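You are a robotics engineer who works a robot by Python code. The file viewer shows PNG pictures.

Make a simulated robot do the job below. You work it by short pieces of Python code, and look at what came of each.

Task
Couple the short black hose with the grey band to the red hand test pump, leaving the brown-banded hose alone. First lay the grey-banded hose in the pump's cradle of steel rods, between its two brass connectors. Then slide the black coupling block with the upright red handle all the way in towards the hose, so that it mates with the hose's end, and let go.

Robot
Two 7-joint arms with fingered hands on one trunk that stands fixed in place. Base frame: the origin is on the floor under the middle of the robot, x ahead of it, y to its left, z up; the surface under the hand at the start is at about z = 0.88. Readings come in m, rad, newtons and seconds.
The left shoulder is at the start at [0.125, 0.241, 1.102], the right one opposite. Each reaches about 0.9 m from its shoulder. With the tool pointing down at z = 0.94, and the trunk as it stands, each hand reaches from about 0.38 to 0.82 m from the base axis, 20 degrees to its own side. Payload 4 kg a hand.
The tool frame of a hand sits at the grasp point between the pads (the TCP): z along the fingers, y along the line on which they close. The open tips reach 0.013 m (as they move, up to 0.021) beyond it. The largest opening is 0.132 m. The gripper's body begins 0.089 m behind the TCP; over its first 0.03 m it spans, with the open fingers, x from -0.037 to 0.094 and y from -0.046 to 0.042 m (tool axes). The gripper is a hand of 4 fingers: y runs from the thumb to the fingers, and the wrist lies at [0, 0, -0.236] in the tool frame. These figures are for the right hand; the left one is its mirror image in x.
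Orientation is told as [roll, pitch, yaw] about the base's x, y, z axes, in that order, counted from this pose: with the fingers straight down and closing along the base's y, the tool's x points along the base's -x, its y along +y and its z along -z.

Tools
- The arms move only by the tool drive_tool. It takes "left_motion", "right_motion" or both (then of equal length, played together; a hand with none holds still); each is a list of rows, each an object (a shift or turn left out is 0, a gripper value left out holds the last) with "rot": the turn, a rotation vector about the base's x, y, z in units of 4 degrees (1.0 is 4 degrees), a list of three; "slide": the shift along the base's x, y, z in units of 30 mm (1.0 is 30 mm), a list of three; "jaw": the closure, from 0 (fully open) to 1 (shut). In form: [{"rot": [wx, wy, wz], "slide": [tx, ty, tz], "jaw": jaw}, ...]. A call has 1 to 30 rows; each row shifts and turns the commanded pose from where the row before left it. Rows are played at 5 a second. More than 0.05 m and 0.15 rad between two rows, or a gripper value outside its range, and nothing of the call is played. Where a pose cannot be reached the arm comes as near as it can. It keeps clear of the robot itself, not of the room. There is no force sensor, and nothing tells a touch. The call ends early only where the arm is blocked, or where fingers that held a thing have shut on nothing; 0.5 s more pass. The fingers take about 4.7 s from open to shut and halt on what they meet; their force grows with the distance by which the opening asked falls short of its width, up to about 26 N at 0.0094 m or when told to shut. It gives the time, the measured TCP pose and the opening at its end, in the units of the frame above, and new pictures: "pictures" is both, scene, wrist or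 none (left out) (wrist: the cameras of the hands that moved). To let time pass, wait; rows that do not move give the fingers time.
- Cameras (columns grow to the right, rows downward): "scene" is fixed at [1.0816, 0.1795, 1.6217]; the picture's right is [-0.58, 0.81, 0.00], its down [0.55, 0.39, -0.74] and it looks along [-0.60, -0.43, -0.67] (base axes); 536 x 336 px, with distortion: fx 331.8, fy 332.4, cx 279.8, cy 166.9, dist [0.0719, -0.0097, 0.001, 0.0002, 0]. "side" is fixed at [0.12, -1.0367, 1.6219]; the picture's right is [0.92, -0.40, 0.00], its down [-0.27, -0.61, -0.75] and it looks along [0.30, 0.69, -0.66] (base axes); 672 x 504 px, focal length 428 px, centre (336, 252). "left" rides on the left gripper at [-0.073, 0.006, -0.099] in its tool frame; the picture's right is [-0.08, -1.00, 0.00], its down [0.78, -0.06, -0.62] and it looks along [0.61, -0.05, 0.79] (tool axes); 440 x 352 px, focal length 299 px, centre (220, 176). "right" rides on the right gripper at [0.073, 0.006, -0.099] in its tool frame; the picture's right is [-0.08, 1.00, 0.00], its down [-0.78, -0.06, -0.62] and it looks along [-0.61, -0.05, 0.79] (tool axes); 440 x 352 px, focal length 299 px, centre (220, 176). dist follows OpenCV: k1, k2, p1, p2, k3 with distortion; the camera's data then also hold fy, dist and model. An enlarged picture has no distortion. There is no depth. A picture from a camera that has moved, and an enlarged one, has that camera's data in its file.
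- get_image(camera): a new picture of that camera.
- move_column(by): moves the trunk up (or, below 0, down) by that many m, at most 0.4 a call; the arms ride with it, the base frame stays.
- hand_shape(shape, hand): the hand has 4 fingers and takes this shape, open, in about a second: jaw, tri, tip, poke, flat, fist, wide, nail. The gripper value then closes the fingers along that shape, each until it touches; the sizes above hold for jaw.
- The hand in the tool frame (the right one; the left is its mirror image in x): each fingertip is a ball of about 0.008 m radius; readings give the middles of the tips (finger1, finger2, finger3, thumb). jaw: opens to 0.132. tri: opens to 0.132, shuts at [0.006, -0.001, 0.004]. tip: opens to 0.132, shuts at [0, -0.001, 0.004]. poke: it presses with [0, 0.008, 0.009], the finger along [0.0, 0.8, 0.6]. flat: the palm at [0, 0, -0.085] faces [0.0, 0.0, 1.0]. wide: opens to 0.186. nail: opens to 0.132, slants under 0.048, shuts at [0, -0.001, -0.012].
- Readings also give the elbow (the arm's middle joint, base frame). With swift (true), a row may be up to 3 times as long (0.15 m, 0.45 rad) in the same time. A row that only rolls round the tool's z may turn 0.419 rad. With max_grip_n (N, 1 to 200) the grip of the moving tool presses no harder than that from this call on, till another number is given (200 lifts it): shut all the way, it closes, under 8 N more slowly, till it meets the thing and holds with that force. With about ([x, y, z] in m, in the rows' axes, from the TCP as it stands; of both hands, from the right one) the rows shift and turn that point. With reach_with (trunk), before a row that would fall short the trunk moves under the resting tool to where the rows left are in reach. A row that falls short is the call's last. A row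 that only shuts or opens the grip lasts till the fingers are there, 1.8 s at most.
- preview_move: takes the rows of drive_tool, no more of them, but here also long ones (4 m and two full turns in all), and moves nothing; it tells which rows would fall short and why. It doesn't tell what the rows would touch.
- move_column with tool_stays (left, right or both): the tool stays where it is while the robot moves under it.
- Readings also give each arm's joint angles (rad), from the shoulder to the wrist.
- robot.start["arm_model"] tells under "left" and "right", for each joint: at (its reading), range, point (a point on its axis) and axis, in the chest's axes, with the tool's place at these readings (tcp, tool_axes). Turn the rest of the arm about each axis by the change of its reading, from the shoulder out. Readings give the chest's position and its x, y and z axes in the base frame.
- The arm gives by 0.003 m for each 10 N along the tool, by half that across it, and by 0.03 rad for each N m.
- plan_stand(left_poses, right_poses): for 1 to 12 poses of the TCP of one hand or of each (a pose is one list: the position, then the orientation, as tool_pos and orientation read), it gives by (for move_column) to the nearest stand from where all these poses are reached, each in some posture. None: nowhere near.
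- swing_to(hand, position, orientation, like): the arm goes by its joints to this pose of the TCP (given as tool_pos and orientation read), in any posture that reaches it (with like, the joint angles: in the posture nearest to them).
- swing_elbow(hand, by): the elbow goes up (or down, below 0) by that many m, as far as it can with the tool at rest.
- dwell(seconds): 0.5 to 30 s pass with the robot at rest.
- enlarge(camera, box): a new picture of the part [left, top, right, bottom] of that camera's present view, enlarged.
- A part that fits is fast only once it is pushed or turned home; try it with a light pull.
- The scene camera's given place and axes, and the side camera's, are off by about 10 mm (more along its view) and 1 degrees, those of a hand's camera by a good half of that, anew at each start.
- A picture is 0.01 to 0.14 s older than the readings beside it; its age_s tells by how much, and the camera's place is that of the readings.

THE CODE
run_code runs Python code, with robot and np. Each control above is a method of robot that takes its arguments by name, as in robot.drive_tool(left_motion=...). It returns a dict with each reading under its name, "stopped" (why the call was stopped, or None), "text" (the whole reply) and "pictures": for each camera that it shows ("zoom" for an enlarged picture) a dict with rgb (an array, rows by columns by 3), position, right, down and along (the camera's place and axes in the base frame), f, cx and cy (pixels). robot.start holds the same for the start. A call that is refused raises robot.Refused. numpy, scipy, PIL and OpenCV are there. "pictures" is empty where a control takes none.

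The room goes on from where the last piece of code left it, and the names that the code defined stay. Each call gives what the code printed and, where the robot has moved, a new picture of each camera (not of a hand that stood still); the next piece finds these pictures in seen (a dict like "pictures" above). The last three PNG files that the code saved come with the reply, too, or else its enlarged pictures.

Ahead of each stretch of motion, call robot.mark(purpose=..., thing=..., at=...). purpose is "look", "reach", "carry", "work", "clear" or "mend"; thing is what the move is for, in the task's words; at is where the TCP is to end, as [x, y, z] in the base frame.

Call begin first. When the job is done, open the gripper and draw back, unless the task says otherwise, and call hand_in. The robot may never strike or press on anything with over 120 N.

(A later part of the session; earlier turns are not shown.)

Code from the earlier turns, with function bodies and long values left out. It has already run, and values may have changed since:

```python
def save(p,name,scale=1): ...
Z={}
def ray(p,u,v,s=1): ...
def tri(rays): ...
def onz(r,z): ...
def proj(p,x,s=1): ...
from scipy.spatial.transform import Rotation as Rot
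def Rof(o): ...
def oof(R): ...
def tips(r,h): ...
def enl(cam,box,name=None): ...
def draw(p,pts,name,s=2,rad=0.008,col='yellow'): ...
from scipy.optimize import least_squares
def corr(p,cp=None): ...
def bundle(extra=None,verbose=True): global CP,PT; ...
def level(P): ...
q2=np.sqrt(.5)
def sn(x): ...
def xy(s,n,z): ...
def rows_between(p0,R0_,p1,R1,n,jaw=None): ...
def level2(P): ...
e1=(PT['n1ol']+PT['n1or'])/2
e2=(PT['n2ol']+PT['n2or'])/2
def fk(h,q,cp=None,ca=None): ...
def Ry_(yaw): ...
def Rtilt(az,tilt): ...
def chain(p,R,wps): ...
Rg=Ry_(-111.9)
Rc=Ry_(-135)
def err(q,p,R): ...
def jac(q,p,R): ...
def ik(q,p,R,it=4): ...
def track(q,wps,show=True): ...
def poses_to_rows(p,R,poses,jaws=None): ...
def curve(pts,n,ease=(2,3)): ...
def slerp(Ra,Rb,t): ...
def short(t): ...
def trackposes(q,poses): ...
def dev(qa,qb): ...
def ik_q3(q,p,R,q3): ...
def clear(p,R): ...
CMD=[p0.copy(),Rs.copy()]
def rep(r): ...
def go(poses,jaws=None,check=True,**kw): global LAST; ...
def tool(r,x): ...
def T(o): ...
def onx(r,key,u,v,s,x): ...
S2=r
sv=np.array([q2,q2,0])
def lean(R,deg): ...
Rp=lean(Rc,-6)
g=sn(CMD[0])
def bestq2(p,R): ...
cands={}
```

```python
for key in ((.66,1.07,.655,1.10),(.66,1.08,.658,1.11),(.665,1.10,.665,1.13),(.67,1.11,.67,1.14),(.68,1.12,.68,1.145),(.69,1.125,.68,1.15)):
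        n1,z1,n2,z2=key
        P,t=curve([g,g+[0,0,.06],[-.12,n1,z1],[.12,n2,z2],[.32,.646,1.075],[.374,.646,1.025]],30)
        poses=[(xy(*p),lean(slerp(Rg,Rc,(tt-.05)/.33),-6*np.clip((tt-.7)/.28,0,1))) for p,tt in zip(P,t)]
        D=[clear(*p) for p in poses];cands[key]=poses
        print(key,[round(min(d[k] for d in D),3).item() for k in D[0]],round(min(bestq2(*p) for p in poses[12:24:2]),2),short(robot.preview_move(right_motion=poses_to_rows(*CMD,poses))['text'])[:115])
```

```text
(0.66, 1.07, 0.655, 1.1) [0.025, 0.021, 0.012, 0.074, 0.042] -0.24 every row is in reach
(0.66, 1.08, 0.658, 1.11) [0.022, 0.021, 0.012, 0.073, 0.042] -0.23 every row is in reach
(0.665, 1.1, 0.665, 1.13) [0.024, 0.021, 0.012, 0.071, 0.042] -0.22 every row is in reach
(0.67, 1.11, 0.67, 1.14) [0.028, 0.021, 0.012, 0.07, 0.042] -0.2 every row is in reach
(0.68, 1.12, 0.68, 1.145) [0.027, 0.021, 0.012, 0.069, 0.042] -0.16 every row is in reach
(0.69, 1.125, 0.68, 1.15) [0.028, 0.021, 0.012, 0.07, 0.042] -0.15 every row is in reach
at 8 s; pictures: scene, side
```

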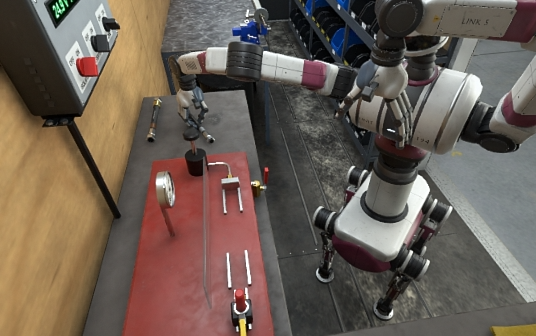

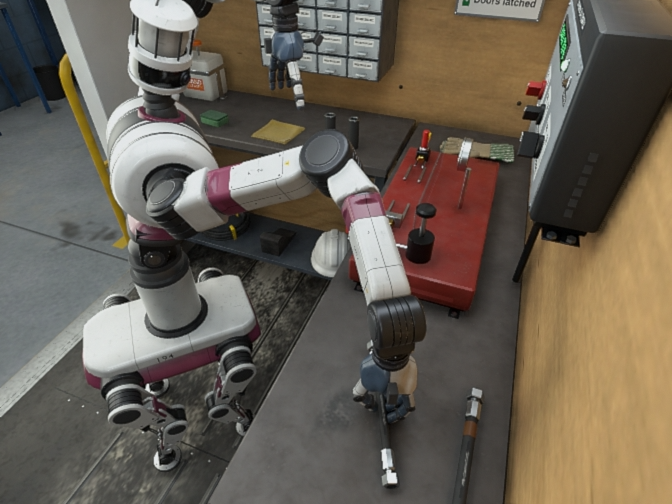

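```python
robot.mark(purpose='carry',thing='grey-banded hose',at=[float(v) for v in xy(.37,.648,.976)])
r=go(cands[(.68,1.12,.68,1.145)],jaws=1)
S3=r
Z['r4']=dict(robot.get_image(camera='right')['pictures']['right'],cam='right');save(Z['r4'],'c.png',3)
Z['s9']=enl('scene',[185,150,285,320]);Z['d9']=enl('side',[365,115,465,235])
save(Z['s9'],'a.png',3);save(Z['d9'],'b.png',2)
```

```text
max step 0.029827424414258674 0.044426562778037554 30
stopped None clock 15.0
pos [0.72, -0.1908, 1.0231] sn [0.3742 0.644  1.0231] ori [   5.7869    0.2865 -135.0462] open 0.0115
tips [[0.0227, 0.0107, 0.0056], [0.0001, 0.0109, 0.0056], [-0.0227, 0.0112, 0.0051], [0.0003, -0.0157, 0.0031]]
q [2.623, -0.25, -0.23, 1.047, 0.281, -1.243, 0.737] elbow [0.388, -0.1662, 1.3088] chest [0.1054, 0.0006, 1.1085]
at 15 s; pictures: scene, right, side, c.png, a.png, b.png
```

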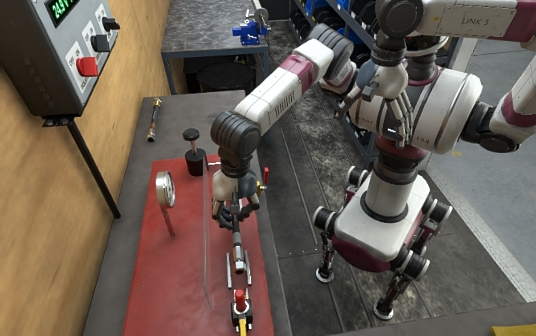

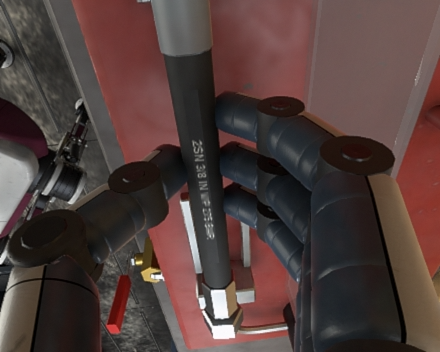

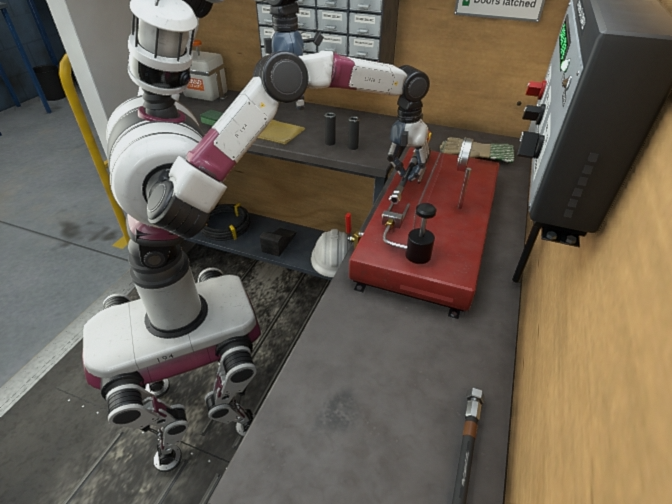

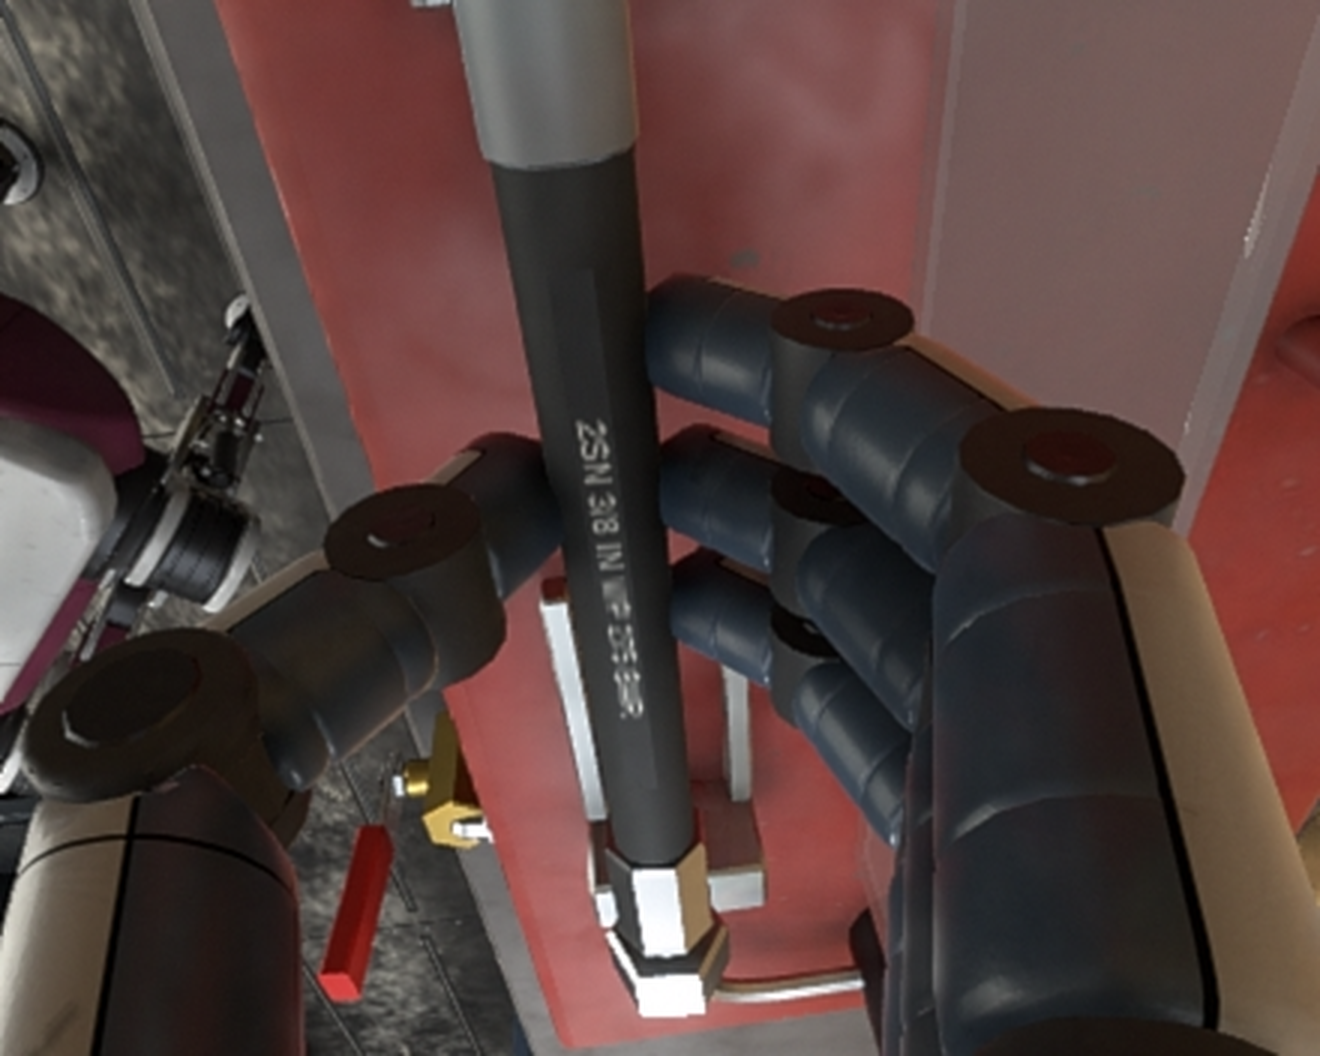

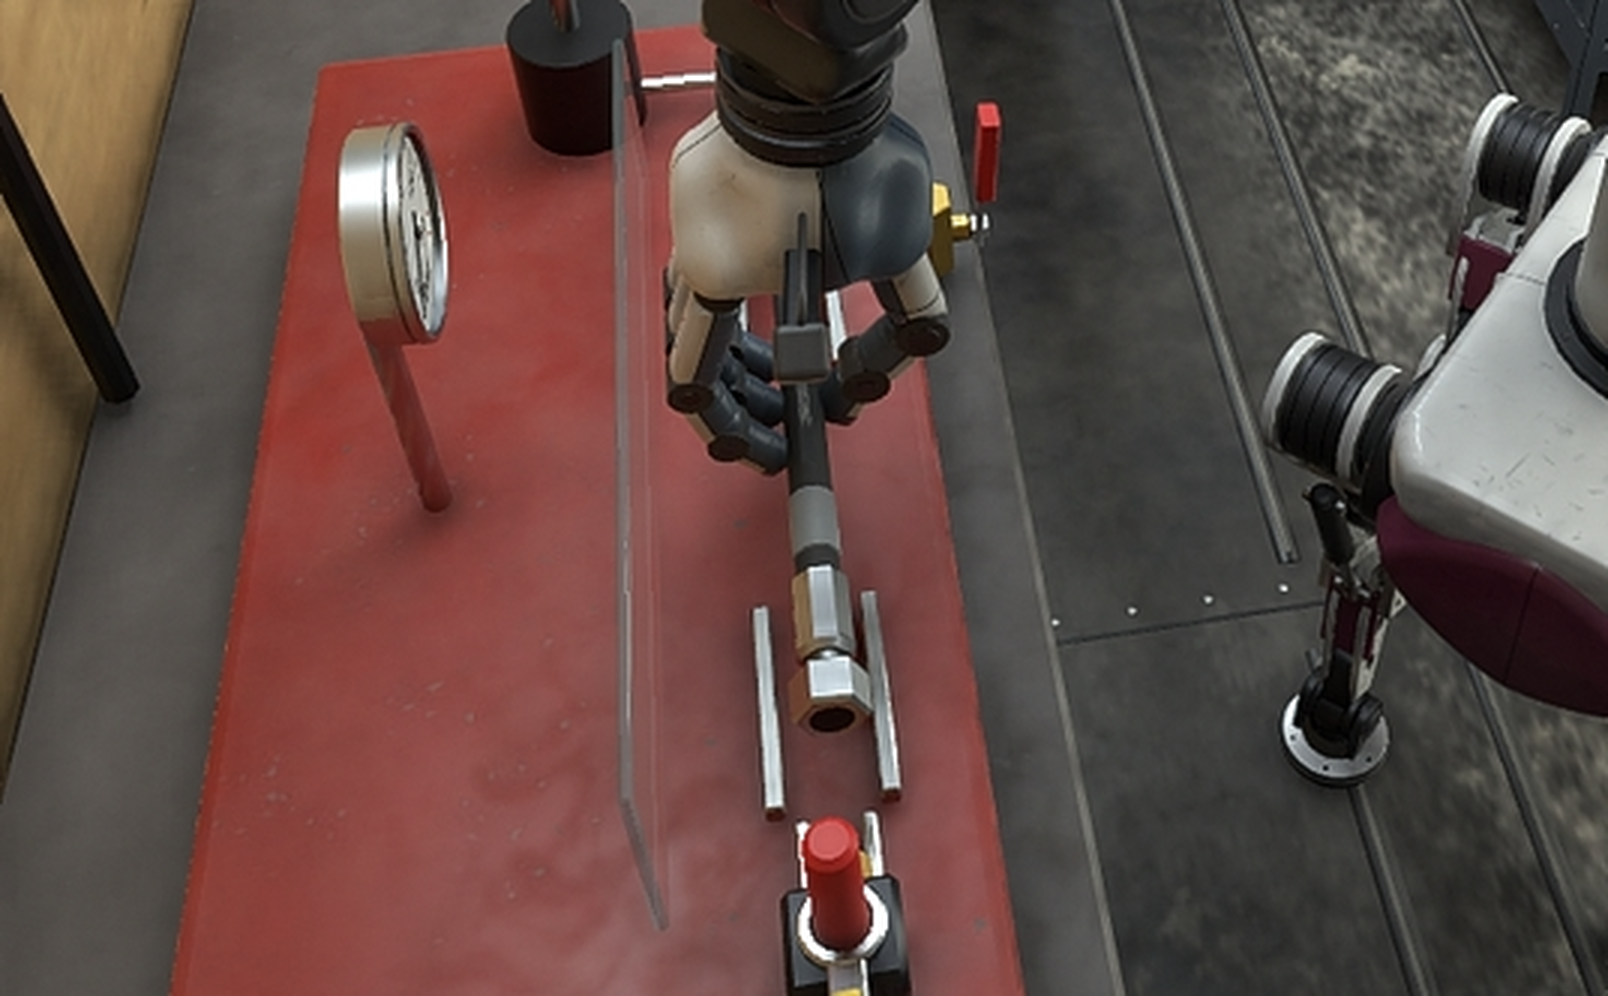

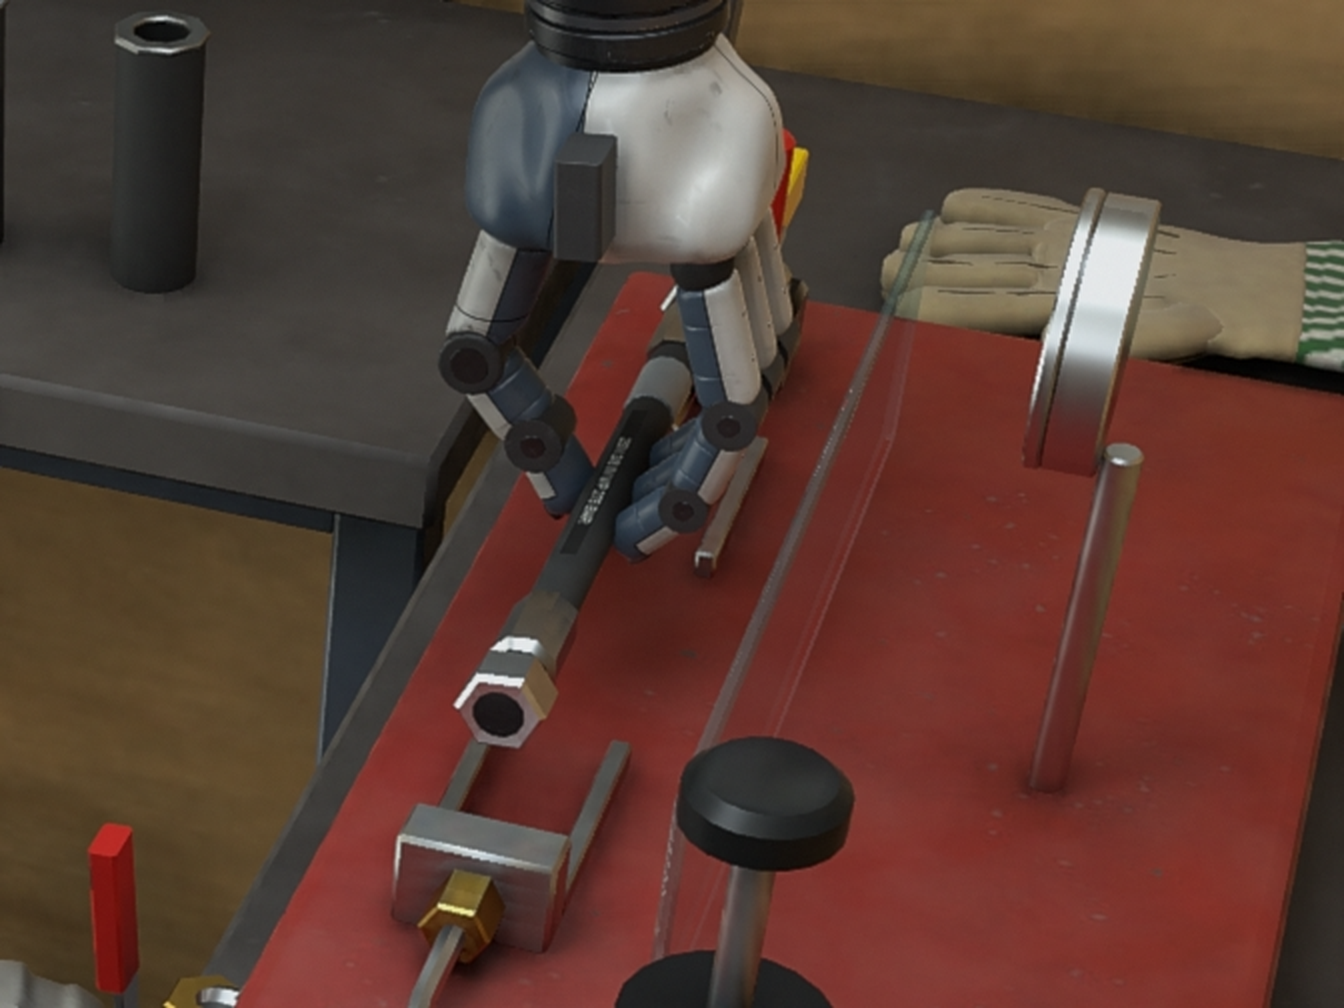

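```python
hd=(e1-e2)/np.linalg.norm(e1-e2)
E1=e1+hd*.0015;E2=e2-hd*.0015;E1[2]=E2[2]=.8919
def world(r,x): return np.array(r['right_tool_pos'])+Rof(r['right_orientation'])@x
t1,t2=tool(S2,E1),tool(S2,E2);print('in hand',t1,t2)
print('predicted ends',sn(world(S3,t1)),sn(world(S3,t2)))
def ons(key,u,v,sc,s):
    o,d=ray(corr(Z[key]),u,v,sc);o,d=sn(o),sn(d);return o+d*(s-o[0])/d[0]
def onn(key,u,v,sc,n):
    o,d=ray(corr(Z[key]),u,v,sc);o,d=sn(o),sn(d);return o+d*(n-o[1])/d[1]
print('front end seen',ons('s9',831,717,3,sn(world(S3,t1))[0]),'rear end seen',ons('d9',499,713,2,sn(world(S3,t2))[0]))
x,e=T([('d9',481,672,2),('r4',641,1016,3)]);print(sn(x),e)
x,e=T([('d9',528,678,2),('r4',705,1014,3)]);print(sn(x),e)
for k in ('stop_hg','stop_hr','stop_pg','B','valve'): print(k,proj(corr(Z['r4']),PT[k],3))
print('stop from wrist',sn(onz(ray(corr(Z['r4']),765,869,3),.991)),sn(onz(ray(corr(Z['r4']),594,892,3),.991)),'B',sn(onz(ray(corr(Z['r4']),555,599,3),.969)))
print('brass face (side)',onn('d3',681,538,2,.6476),sn(onz(ray(corr(Z['d3']),681,538,2),.972)))
print('brass top (scene)',sn(onz(ray(corr(Z['sY']),530,178,2),.983)))
x,e=T([('sY',378,265,2),('d3',785,432,2)]);print('block top front guard corner',sn(x),e)
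x,e=T([('sY',588,234,2),('d3',638,412,2)]);print('block top front robot corner',sn(x),e)
print('rail ends',sn(onz(ray(corr(Z['sY']),546,97,2),.965)),sn(onz(ray(corr(Z['sY']),597,588,2),.963)))
x,e=T([('sY',530,462,2),('d3',797,262,2)]);print('lever?',sn(x),e)
print('lever far end',onn('d3',812,172,2,.6476))
Z['r5']=enl('right',[170,240,280,352]);draw(corr(Z['r5']),[PT[k] for k in ('stop_hg','stop_hr','stop_pg','stop_pr')],'a.png',s=2,rad=.001)
```

```text
in hand [ 0.1408 -0.0001  0.0025] [-0.1409 -0.0005  0.0031]
predicted ends [0.5151 0.6443 1.0213] [0.2334 0.6437 1.0193]
front end seen [0.5151 0.6446 1.0191] rear end seen [0.2334 0.6442 1.023 ]
[0.2378 0.6355 1.033 ] [np.float64(0.0010365072884980413), np.float64(0.0010365072884978904)]
[0.2375 0.6498 1.0345] [np.float64(0.0009213097992825365), np.float64(0.0009213097992826292)]
stop_hg [765.4445 861.9441]
stop_hr [596.3796 885.0315]
stop_pg [763.9774 899.0479]
B [558.2339 595.3061]
valve [343.7715 981.091 ]
stop from wrist [0.2202 0.6711 0.991 ] [0.2203 0.6234 0.991 ] B [0.3093 0.626  0.969 ]
brass face (side) [0.5472 0.6476 0.9729] [0.5488 0.6474 0.972 ]
brass top (scene) [0.5462 0.6395 0.983 ]
block top front guard corner [0.5632 0.665  0.9952] [np.float64(1.4378179994630083e-05), np.float64(1.4378179994354435e-05)]
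block top front robot corner [0.5631 0.631  0.9937] [np.float64(9.25406619390757e-05), np.float64(9.254066193923931e-05)]
rail ends [0.5223 0.6356 0.965 ] [0.6066 0.636  0.963 ]
lever? [0.6087 0.6493 1.0142] [np.float64(0.006006413099567672), np.float64(0.006006413099567481)]
lever far end [0.6674 0.6476 1.0092]
at 15 s; pictures: a.png
```

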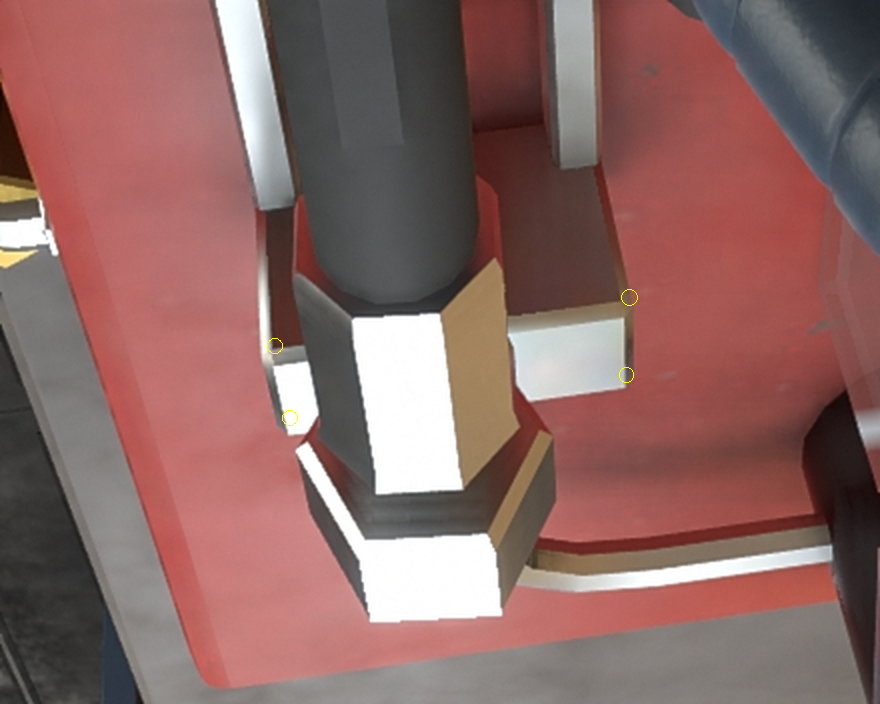

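```python
robot.mark(purpose='carry',thing='grey-banded hose',at=[float(v) for v in xy(.370,.6476,.9755)])
a=CMD[0].copy()
fz=[.14,.36,.58,.77,.9,.97,1];fx=[.45,.85,1,1,1,1,1]
r=go([(a+xy(-.004*u,.0034*u,-.0477*w),Rp) for u,w in zip(fx,fz)],jaws=1)
S4=r
Z['r6']=dict(robot.get_image(camera='right')['pictures']['right'],cam='right');save(Z['r6'],'c.png',3)
Z['s10']=enl('scene',[195,190,285,310]);Z['d10']=enl('side',[370,140,450,230])
save(Z['s10'],'a.png',3);save(Z['d10'],'b.png',2)
```

```text
max step 0.01070203887116843 3.9031278209478166e-17 7
stopped None clock 16.6
pos [0.7211, -0.1983, 0.9776] sn [0.3697 0.6501 0.9776] ori [   5.7869    0.2865 -135.0462] open 0.0115
tips [[0.0227, 0.0107, 0.0056], [0.0001, 0.0109, 0.0056], [-0.0227, 0.0112, 0.0051], [0.0003, -0.0157, 0.0031]]
q [2.581, -0.248, -0.223, 1.126, 0.286, -1.124, 0.721] elbow [0.3962, -0.164, 1.2988] chest [0.1056, 0.0007, 1.1084]
at 17 s; pictures: scene, right, side, c.png, a.png, b.png
```

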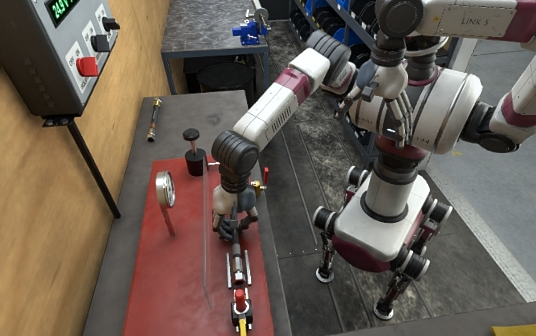

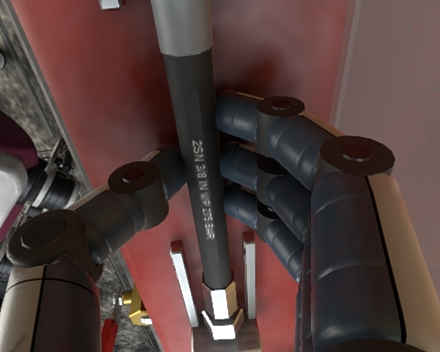

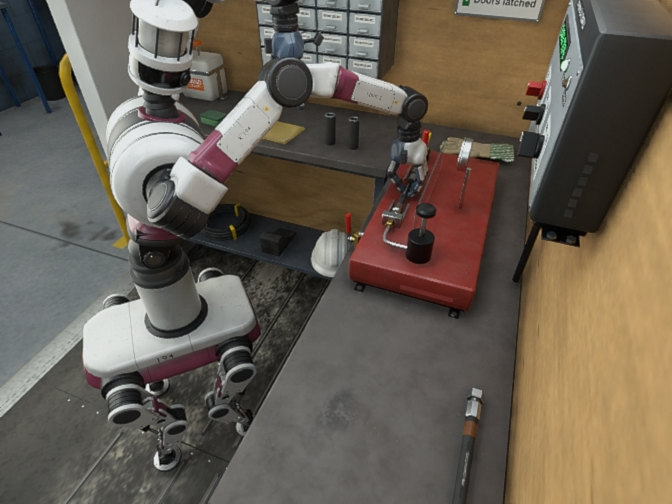

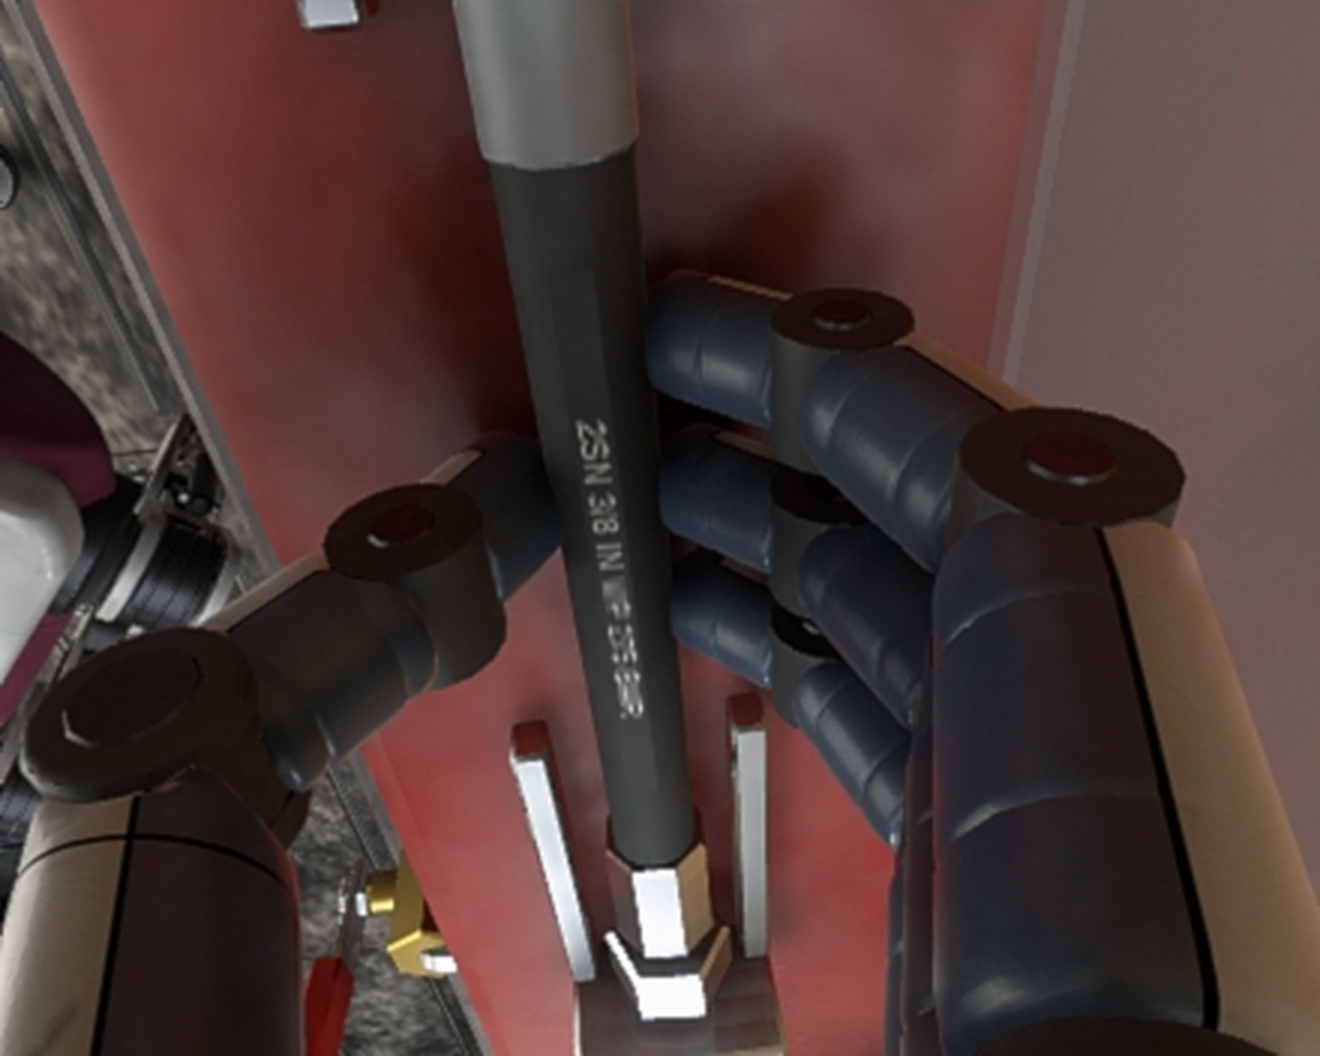

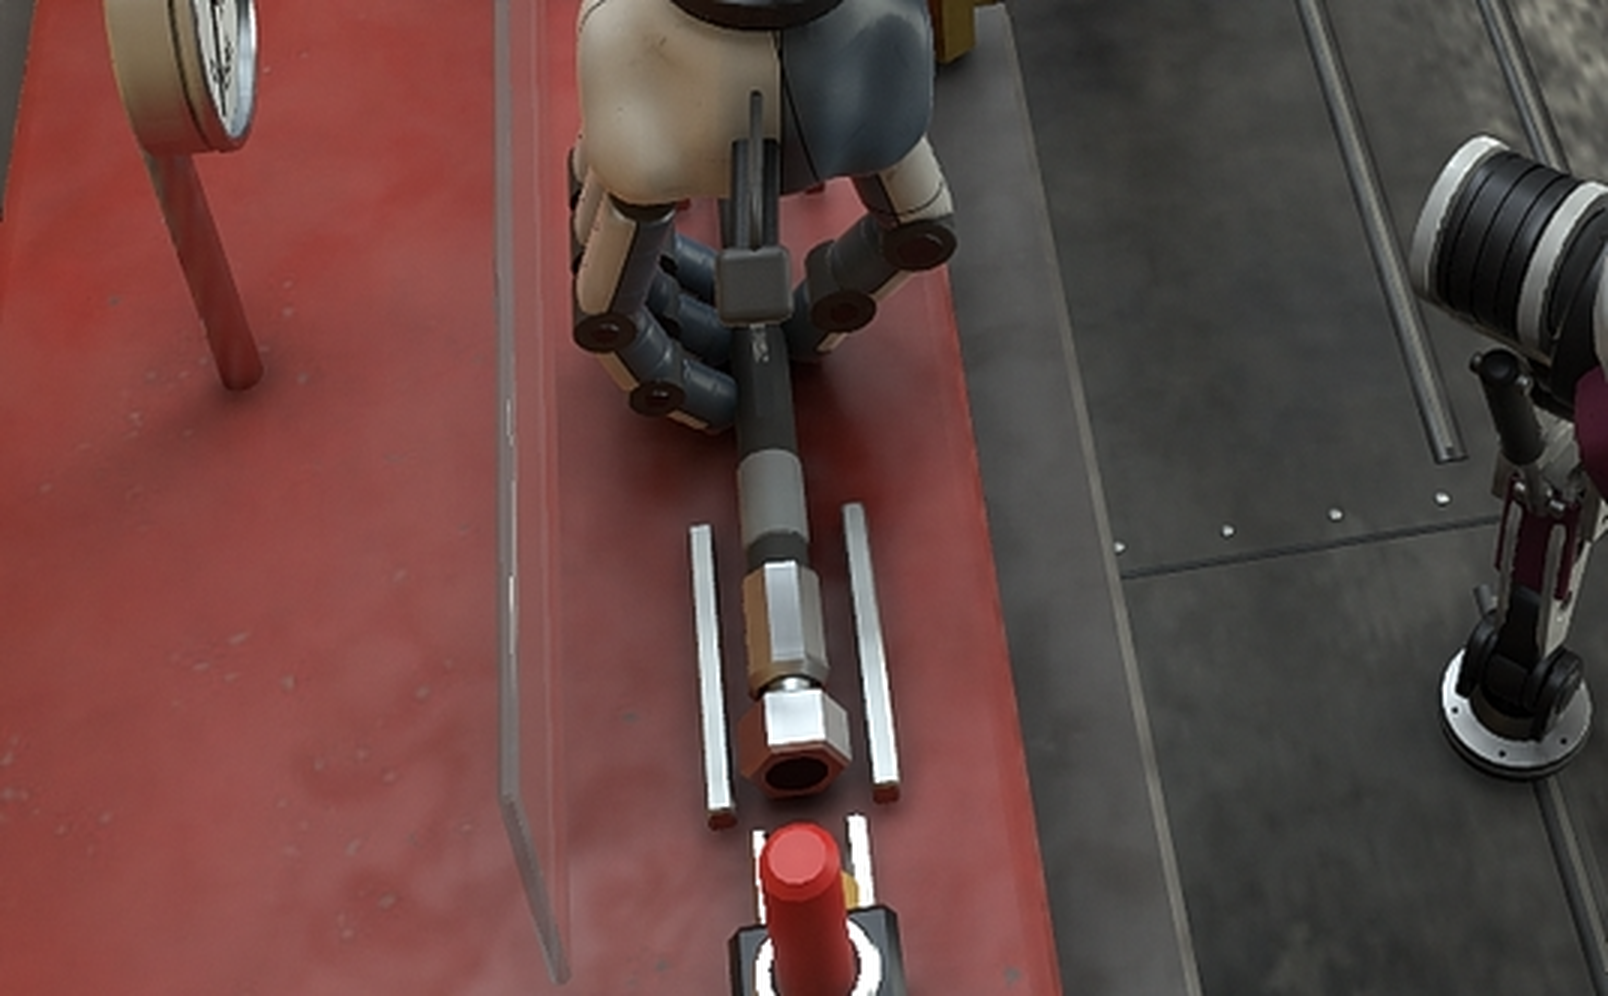

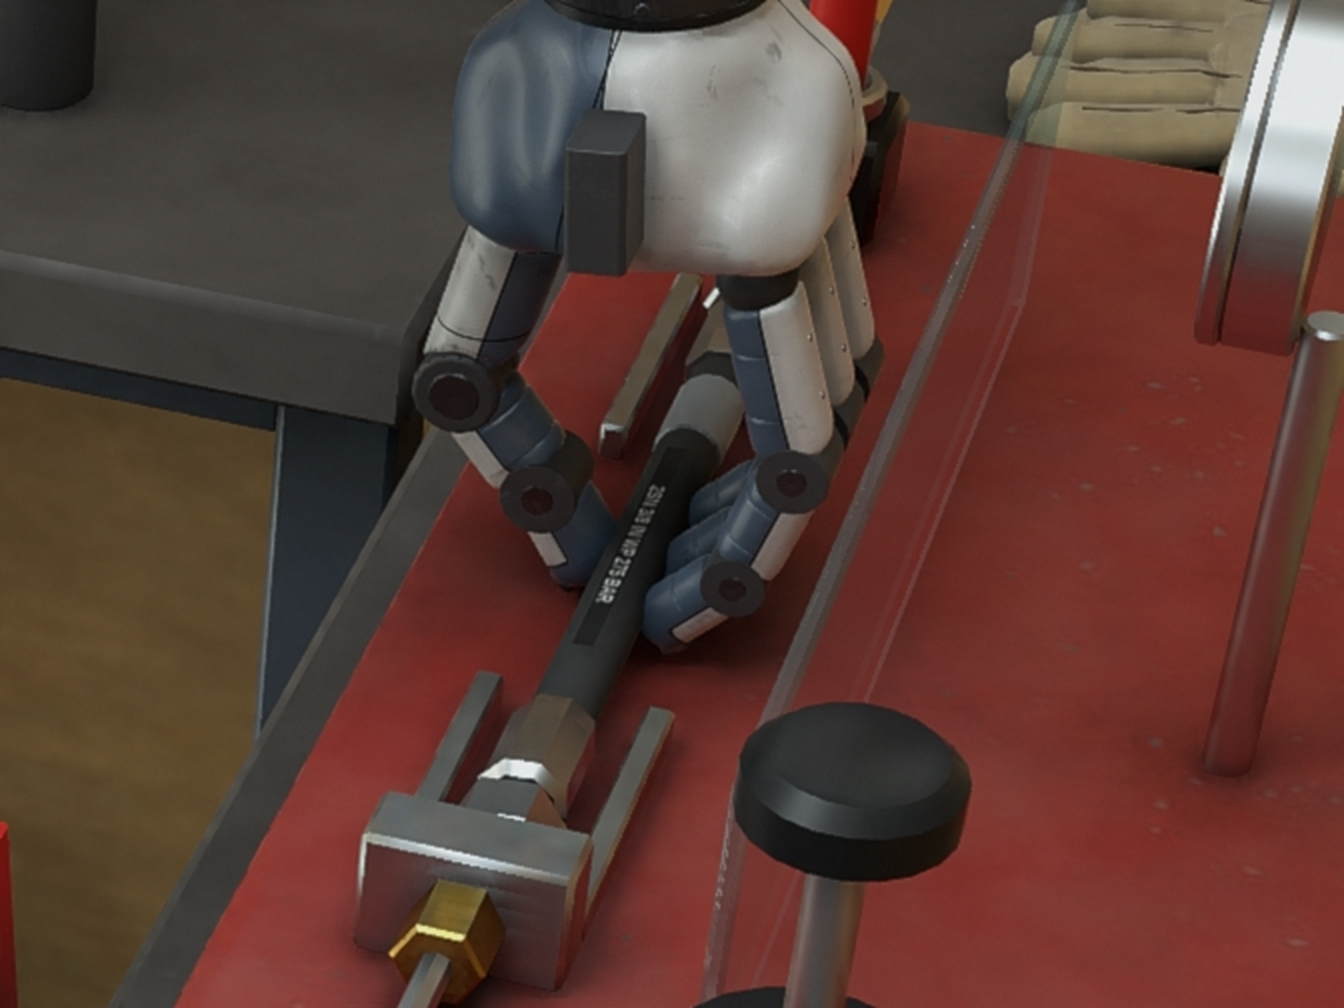

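```python
print('front end',ons('s10',797,773,3,.5105),'cmd',sn(CMD[0]))
def handpts(o):
    yt=o/2+.0085;dip=np.array([np.interp(o,[.008,.047,.132],[.029,.046,.070]),-.013]);pip=np.array([np.interp(o,[.008,.047,.132],[.0435,.055,.06]),np.interp(o,[.008,.047,.132],[-.040,-.045,-.049])])
    out=[]
    for x in(-.023,0,.023):
        ch=[np.array([yt,.005]),dip,pip,np.array([.03,-.088])]
        for a,b in zip(ch,ch[1:]): out+=[(np.r_[x,a+(b-a)*t],.0095 if a is not ch[0] else .0085) for t in(0,.33,.66,1)]
    ch=[np.array([-yt-.0015,.003]),np.array([-yt-.008,-.018]),np.array([-pip[0],-.046]),np.array([-.03,-.088])]
    for a,b in zip(ch,ch[1:]): out+=[(np.r_[0,a+(b-a)*t],.01) for t in(0,.5,1)]
    return out
def clear2(p,R,o,sh=.5783):
    d={}
    for x,r_ in handpts(o):
        X=sn(p+R@x);s,n,z=X
        def box(lo,hi): return np.linalg.norm(np.maximum(0,np.maximum(np.array(lo)-X,X-hi)))-r_
        for k,v in dict(guard=box([.17,.708,.96],[.552,.713,1.05]),handle=np.hypot(max(0,np.hypot(s-sh,n-.6476)-.0098),max(0,z-1.055))-r_,block=box([sh-.019,.627,.96],[sh+.019,.668,1.003]),lever=box([sh+.015,.64,.99],[sh+.095,.655,1.015]),hose=(np.hypot(n-.648,z-.972)-r_-.0085)).items(): d[k]=min(d.get(k,9),v)
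    return d
Rh=Rtilt(30,48);hdir=np.array([np.cos(np.radians(30)),np.sin(np.radians(30)),0])
H=xy(.5783,.6476,1.037)+hdir*.004-Rh@np.array([0,-.001,.005])
a=CMD[0]+xy(0,-.001,-.0007)
rel=[(a,Rp),(a,Rp)];relj=[1,.79]
A=sn(a);Hs=sn(H)
P,t=curve([A,A+[0,-.001,.04],[.41,.637,1.06],[.49,.632,1.085],sn(H-Rh[:,2]*.035),Hs],17,ease=(2,4))
poses=[(xy(*p),slerp(Rp,Rh,(lambda u:u*u*(3-2*u))(np.clip((tt-.10)/.82,0,1)))) for p,tt in zip(P,t)]
jw=list(np.interp(t,[0,.2,.6,1],[.79,.79,.68,.68]))
for (p,R),j in zip(rel+poses,[.92,.79]+jw): print(sn(p),round(j,2),{k:round(v,3).item() for k,v in clear2(p,R,.132*(1-j)).items()})
rows=poses_to_rows(*CMD,rel+poses+[(H-sv*.045,Rh)]);print(max(np.linalg.norm(r['rot']) for r in rows)*np.radians(4))
print(robot.preview_move(right_motion=rows)['text'])
```

```text
front end [0.5105 0.649  0.9692] cmd [0.37   0.6494 0.9773]
[0.37   0.6484 0.9766] 0.92 {'guard': 0.01, 'handle': 0.168, 'block': 0.157, 'lever': 0.192, 'hose': -0.004}
[0.37   0.6484 0.9766] 0.79 {'guard': 0.006, 'handle': 0.168, 'block': 0.158, 'lever': 0.193, 'hose': 0.005}
[0.37   0.6484 0.9835] 0.79 {'guard': 0.006, 'handle': 0.168, 'block': 0.158, 'lever': 0.193, 'hose': 0.005}
[0.37   0.6481 0.9973] 0.79 {'guard': 0.006, 'handle': 0.168, 'block': 0.158, 'lever': 0.192, 'hose': 0.012}
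[0.3701 0.6473 1.0181] 0.79 {'guard': 0.01, 'handle': 0.168, 'block': 0.158, 'lever': 0.192, 'hose': 0.029}
[0.379  0.6441 1.0361] 0.79 {'guard': 0.018, 'handle': 0.159, 'block': 0.152, 'lever': 0.184, 'hose': 0.046}
[0.3941 0.64   1.0497] 0.77 {'guard': 0.025, 'handle': 0.144, 'block': 0.142, 'lever': 0.172, 'hose': 0.057}
[0.4113 0.6368 1.0607] 0.75 {'guard': 0.031, 'handle': 0.128, 'block': 0.131, 'lever': 0.159, 'hose': 0.066}
[0.4298 0.635  1.0698] 0.73 {'guard': 0.036, 'handle': 0.112, 'block': 0.122, 'lever': 0.146, 'hose': 0.073}
[0.4491 0.6335 1.0773] 0.71 {'guard': 0.04, 'handle': 0.097, 'block': 0.113, 'lever': 0.135, 'hose': 0.078}
[0.4691 0.6324 1.0827] 0.69 {'guard': 0.042, 'handle': 0.083, 'block': 0.105, 'lever': 0.123, 'hose': 0.081}
[0.4897 0.632  1.085 ] 0.68 {'guard': 0.042, 'handle': 0.069, 'block': 0.093, 'lever': 0.112, 'hose': 0.081}
[0.5101 0.6335 1.0822] 0.68 {'guard': 0.038, 'handle': 0.054, 'block': 0.079, 'lever': 0.095, 'hose': 0.076}
[0.5294 0.6368 1.0755] 0.68 {'guard': 0.03, 'handle': 0.039, 'block': 0.064, 'lever': 0.076, 'hose': 0.068}
[0.5478 0.6407 1.0667] 0.68 {'guard': 0.023, 'handle': 0.023, 'block': 0.045, 'lever': 0.057, 'hose': 0.06}
[0.5615 0.6438 1.058 ] 0.68 {'guard': 0.018, 'handle': 0.014, 'block': 0.03, 'lever': 0.043, 'hose': 0.052}
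[0.5703 0.6462 1.0496] 0.68 {'guard': 0.014, 'handle': 0.011, 'block': 0.019, 'lever': 0.032, 'hose': 0.045}
[0.5757 0.6478 1.0435] 0.68 {'guard': 0.011, 'handle': 0.01, 'block': 0.012, 'lever': 0.025, 'hose': 0.04}
[0.5783 0.6486 1.0403] 0.68 {'guard': 0.01, 'handle': 0.01, 'block': 0.01, 'lever': 0.022, 'hose': 0.038}
0.11269636370996348
every row is in reach
right fingertips at the last pose, as now bent (base frame): [[0.857, -0.082, 1.053], [0.844, -0.09, 1.036], [0.831, -0.097, 1.019], [0.829, -0.067, 1.037]]
at 17 s; pictures: scene, side
```

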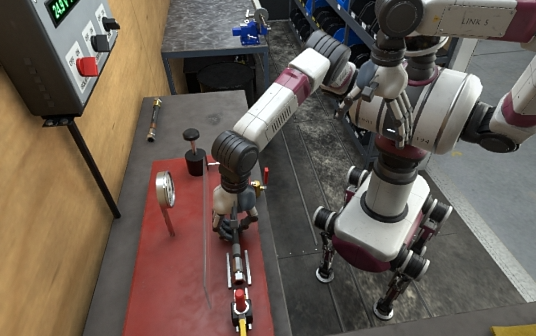

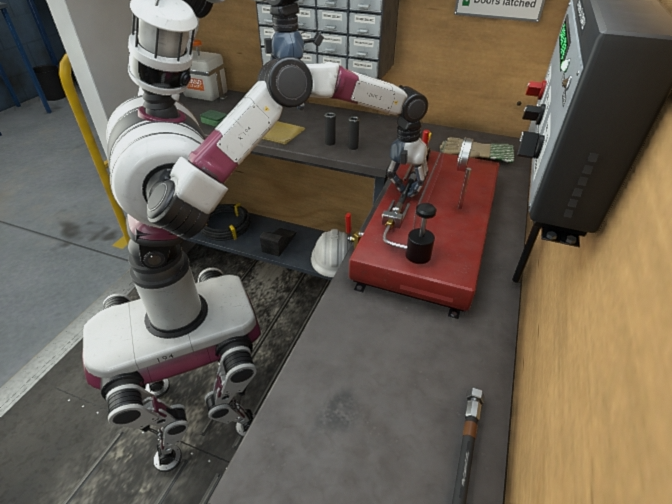

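```python
robot.mark(purpose='clear',thing='grey-banded hose',at=[float(v) for v in CMD[0]])
r=go([(CMD[0].copy(),Rp)],jaws=.79)
if r and r['stopped'] is None and r['right_opening']>0.024:
    robot.mark(purpose='reach',thing='upright red handle of the black coupling block',at=[float(v) for v in H])
    r=go(poses,jaws=jw)
S5=r
Z['r7']=dict(robot.get_image(camera='right')['pictures']['right'],cam='right');draw(corr(Z['r7']),list(tips(r,'right'))+[PT['handle']],'c.png',s=3)
Z['s11']=enl('scene',[195,225,295,336]);Z['d11']=enl('side',[365,110,465,230])
save(Z['s11'],'a.png',3);save(Z['d11'],'b.png',2)
print([sn(x) for x in tips(r,'right')])
```

```text
max step 0.0 0.0 1
stopped None clock 17.8
pos [0.7214, -0.1977, 0.9771] sn [0.3703 0.6499 0.9771] ori [   5.6723    0.2865 -135.0462] open 0.0307
tips [[0.0228, 0.0225, 0.005], [0.0005, 0.0211, 0.0048], [-0.0228, 0.0204, 0.0056], [-0.0002, -0.0261, 0.0031]]
q [2.58, -0.248, -0.223, 1.122, 0.286, -1.127, 0.721] elbow [0.3954, -0.162, 1.2987] chest [0.1053, 0.0007, 1.1085]
max step 0.02073393656005261 0.11269636370996348 17
stopped None clock 21.7
pos [0.8662, -0.0504, 1.0395] sn [0.5769 0.6481 1.0395] ori [  -0.1719   48.243  -149.7712] open 0.0409
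tips [[0.0231, 0.0287, 0.007], [-0.0008, 0.0292, 0.0053], [-0.0232, 0.0296, 0.0042], [0.0002, -0.0298, 0.0037]]
q [2.52, -0.152, 0.075, 1.016, 0.672, -0.478, 0.733] elbow [0.4142, -0.1842, 1.2836] chest [0.1054, 0.0007, 1.1084]
[array([0.5895, 0.6811, 1.052 ]), array([0.5728, 0.6772, 1.0353]), array([0.5575, 0.6736, 1.0193]), array([0.5872, 0.62  , 1.0372])]
at 22 s; pictures: scene, right, side, c.png, a.png, b.png
```

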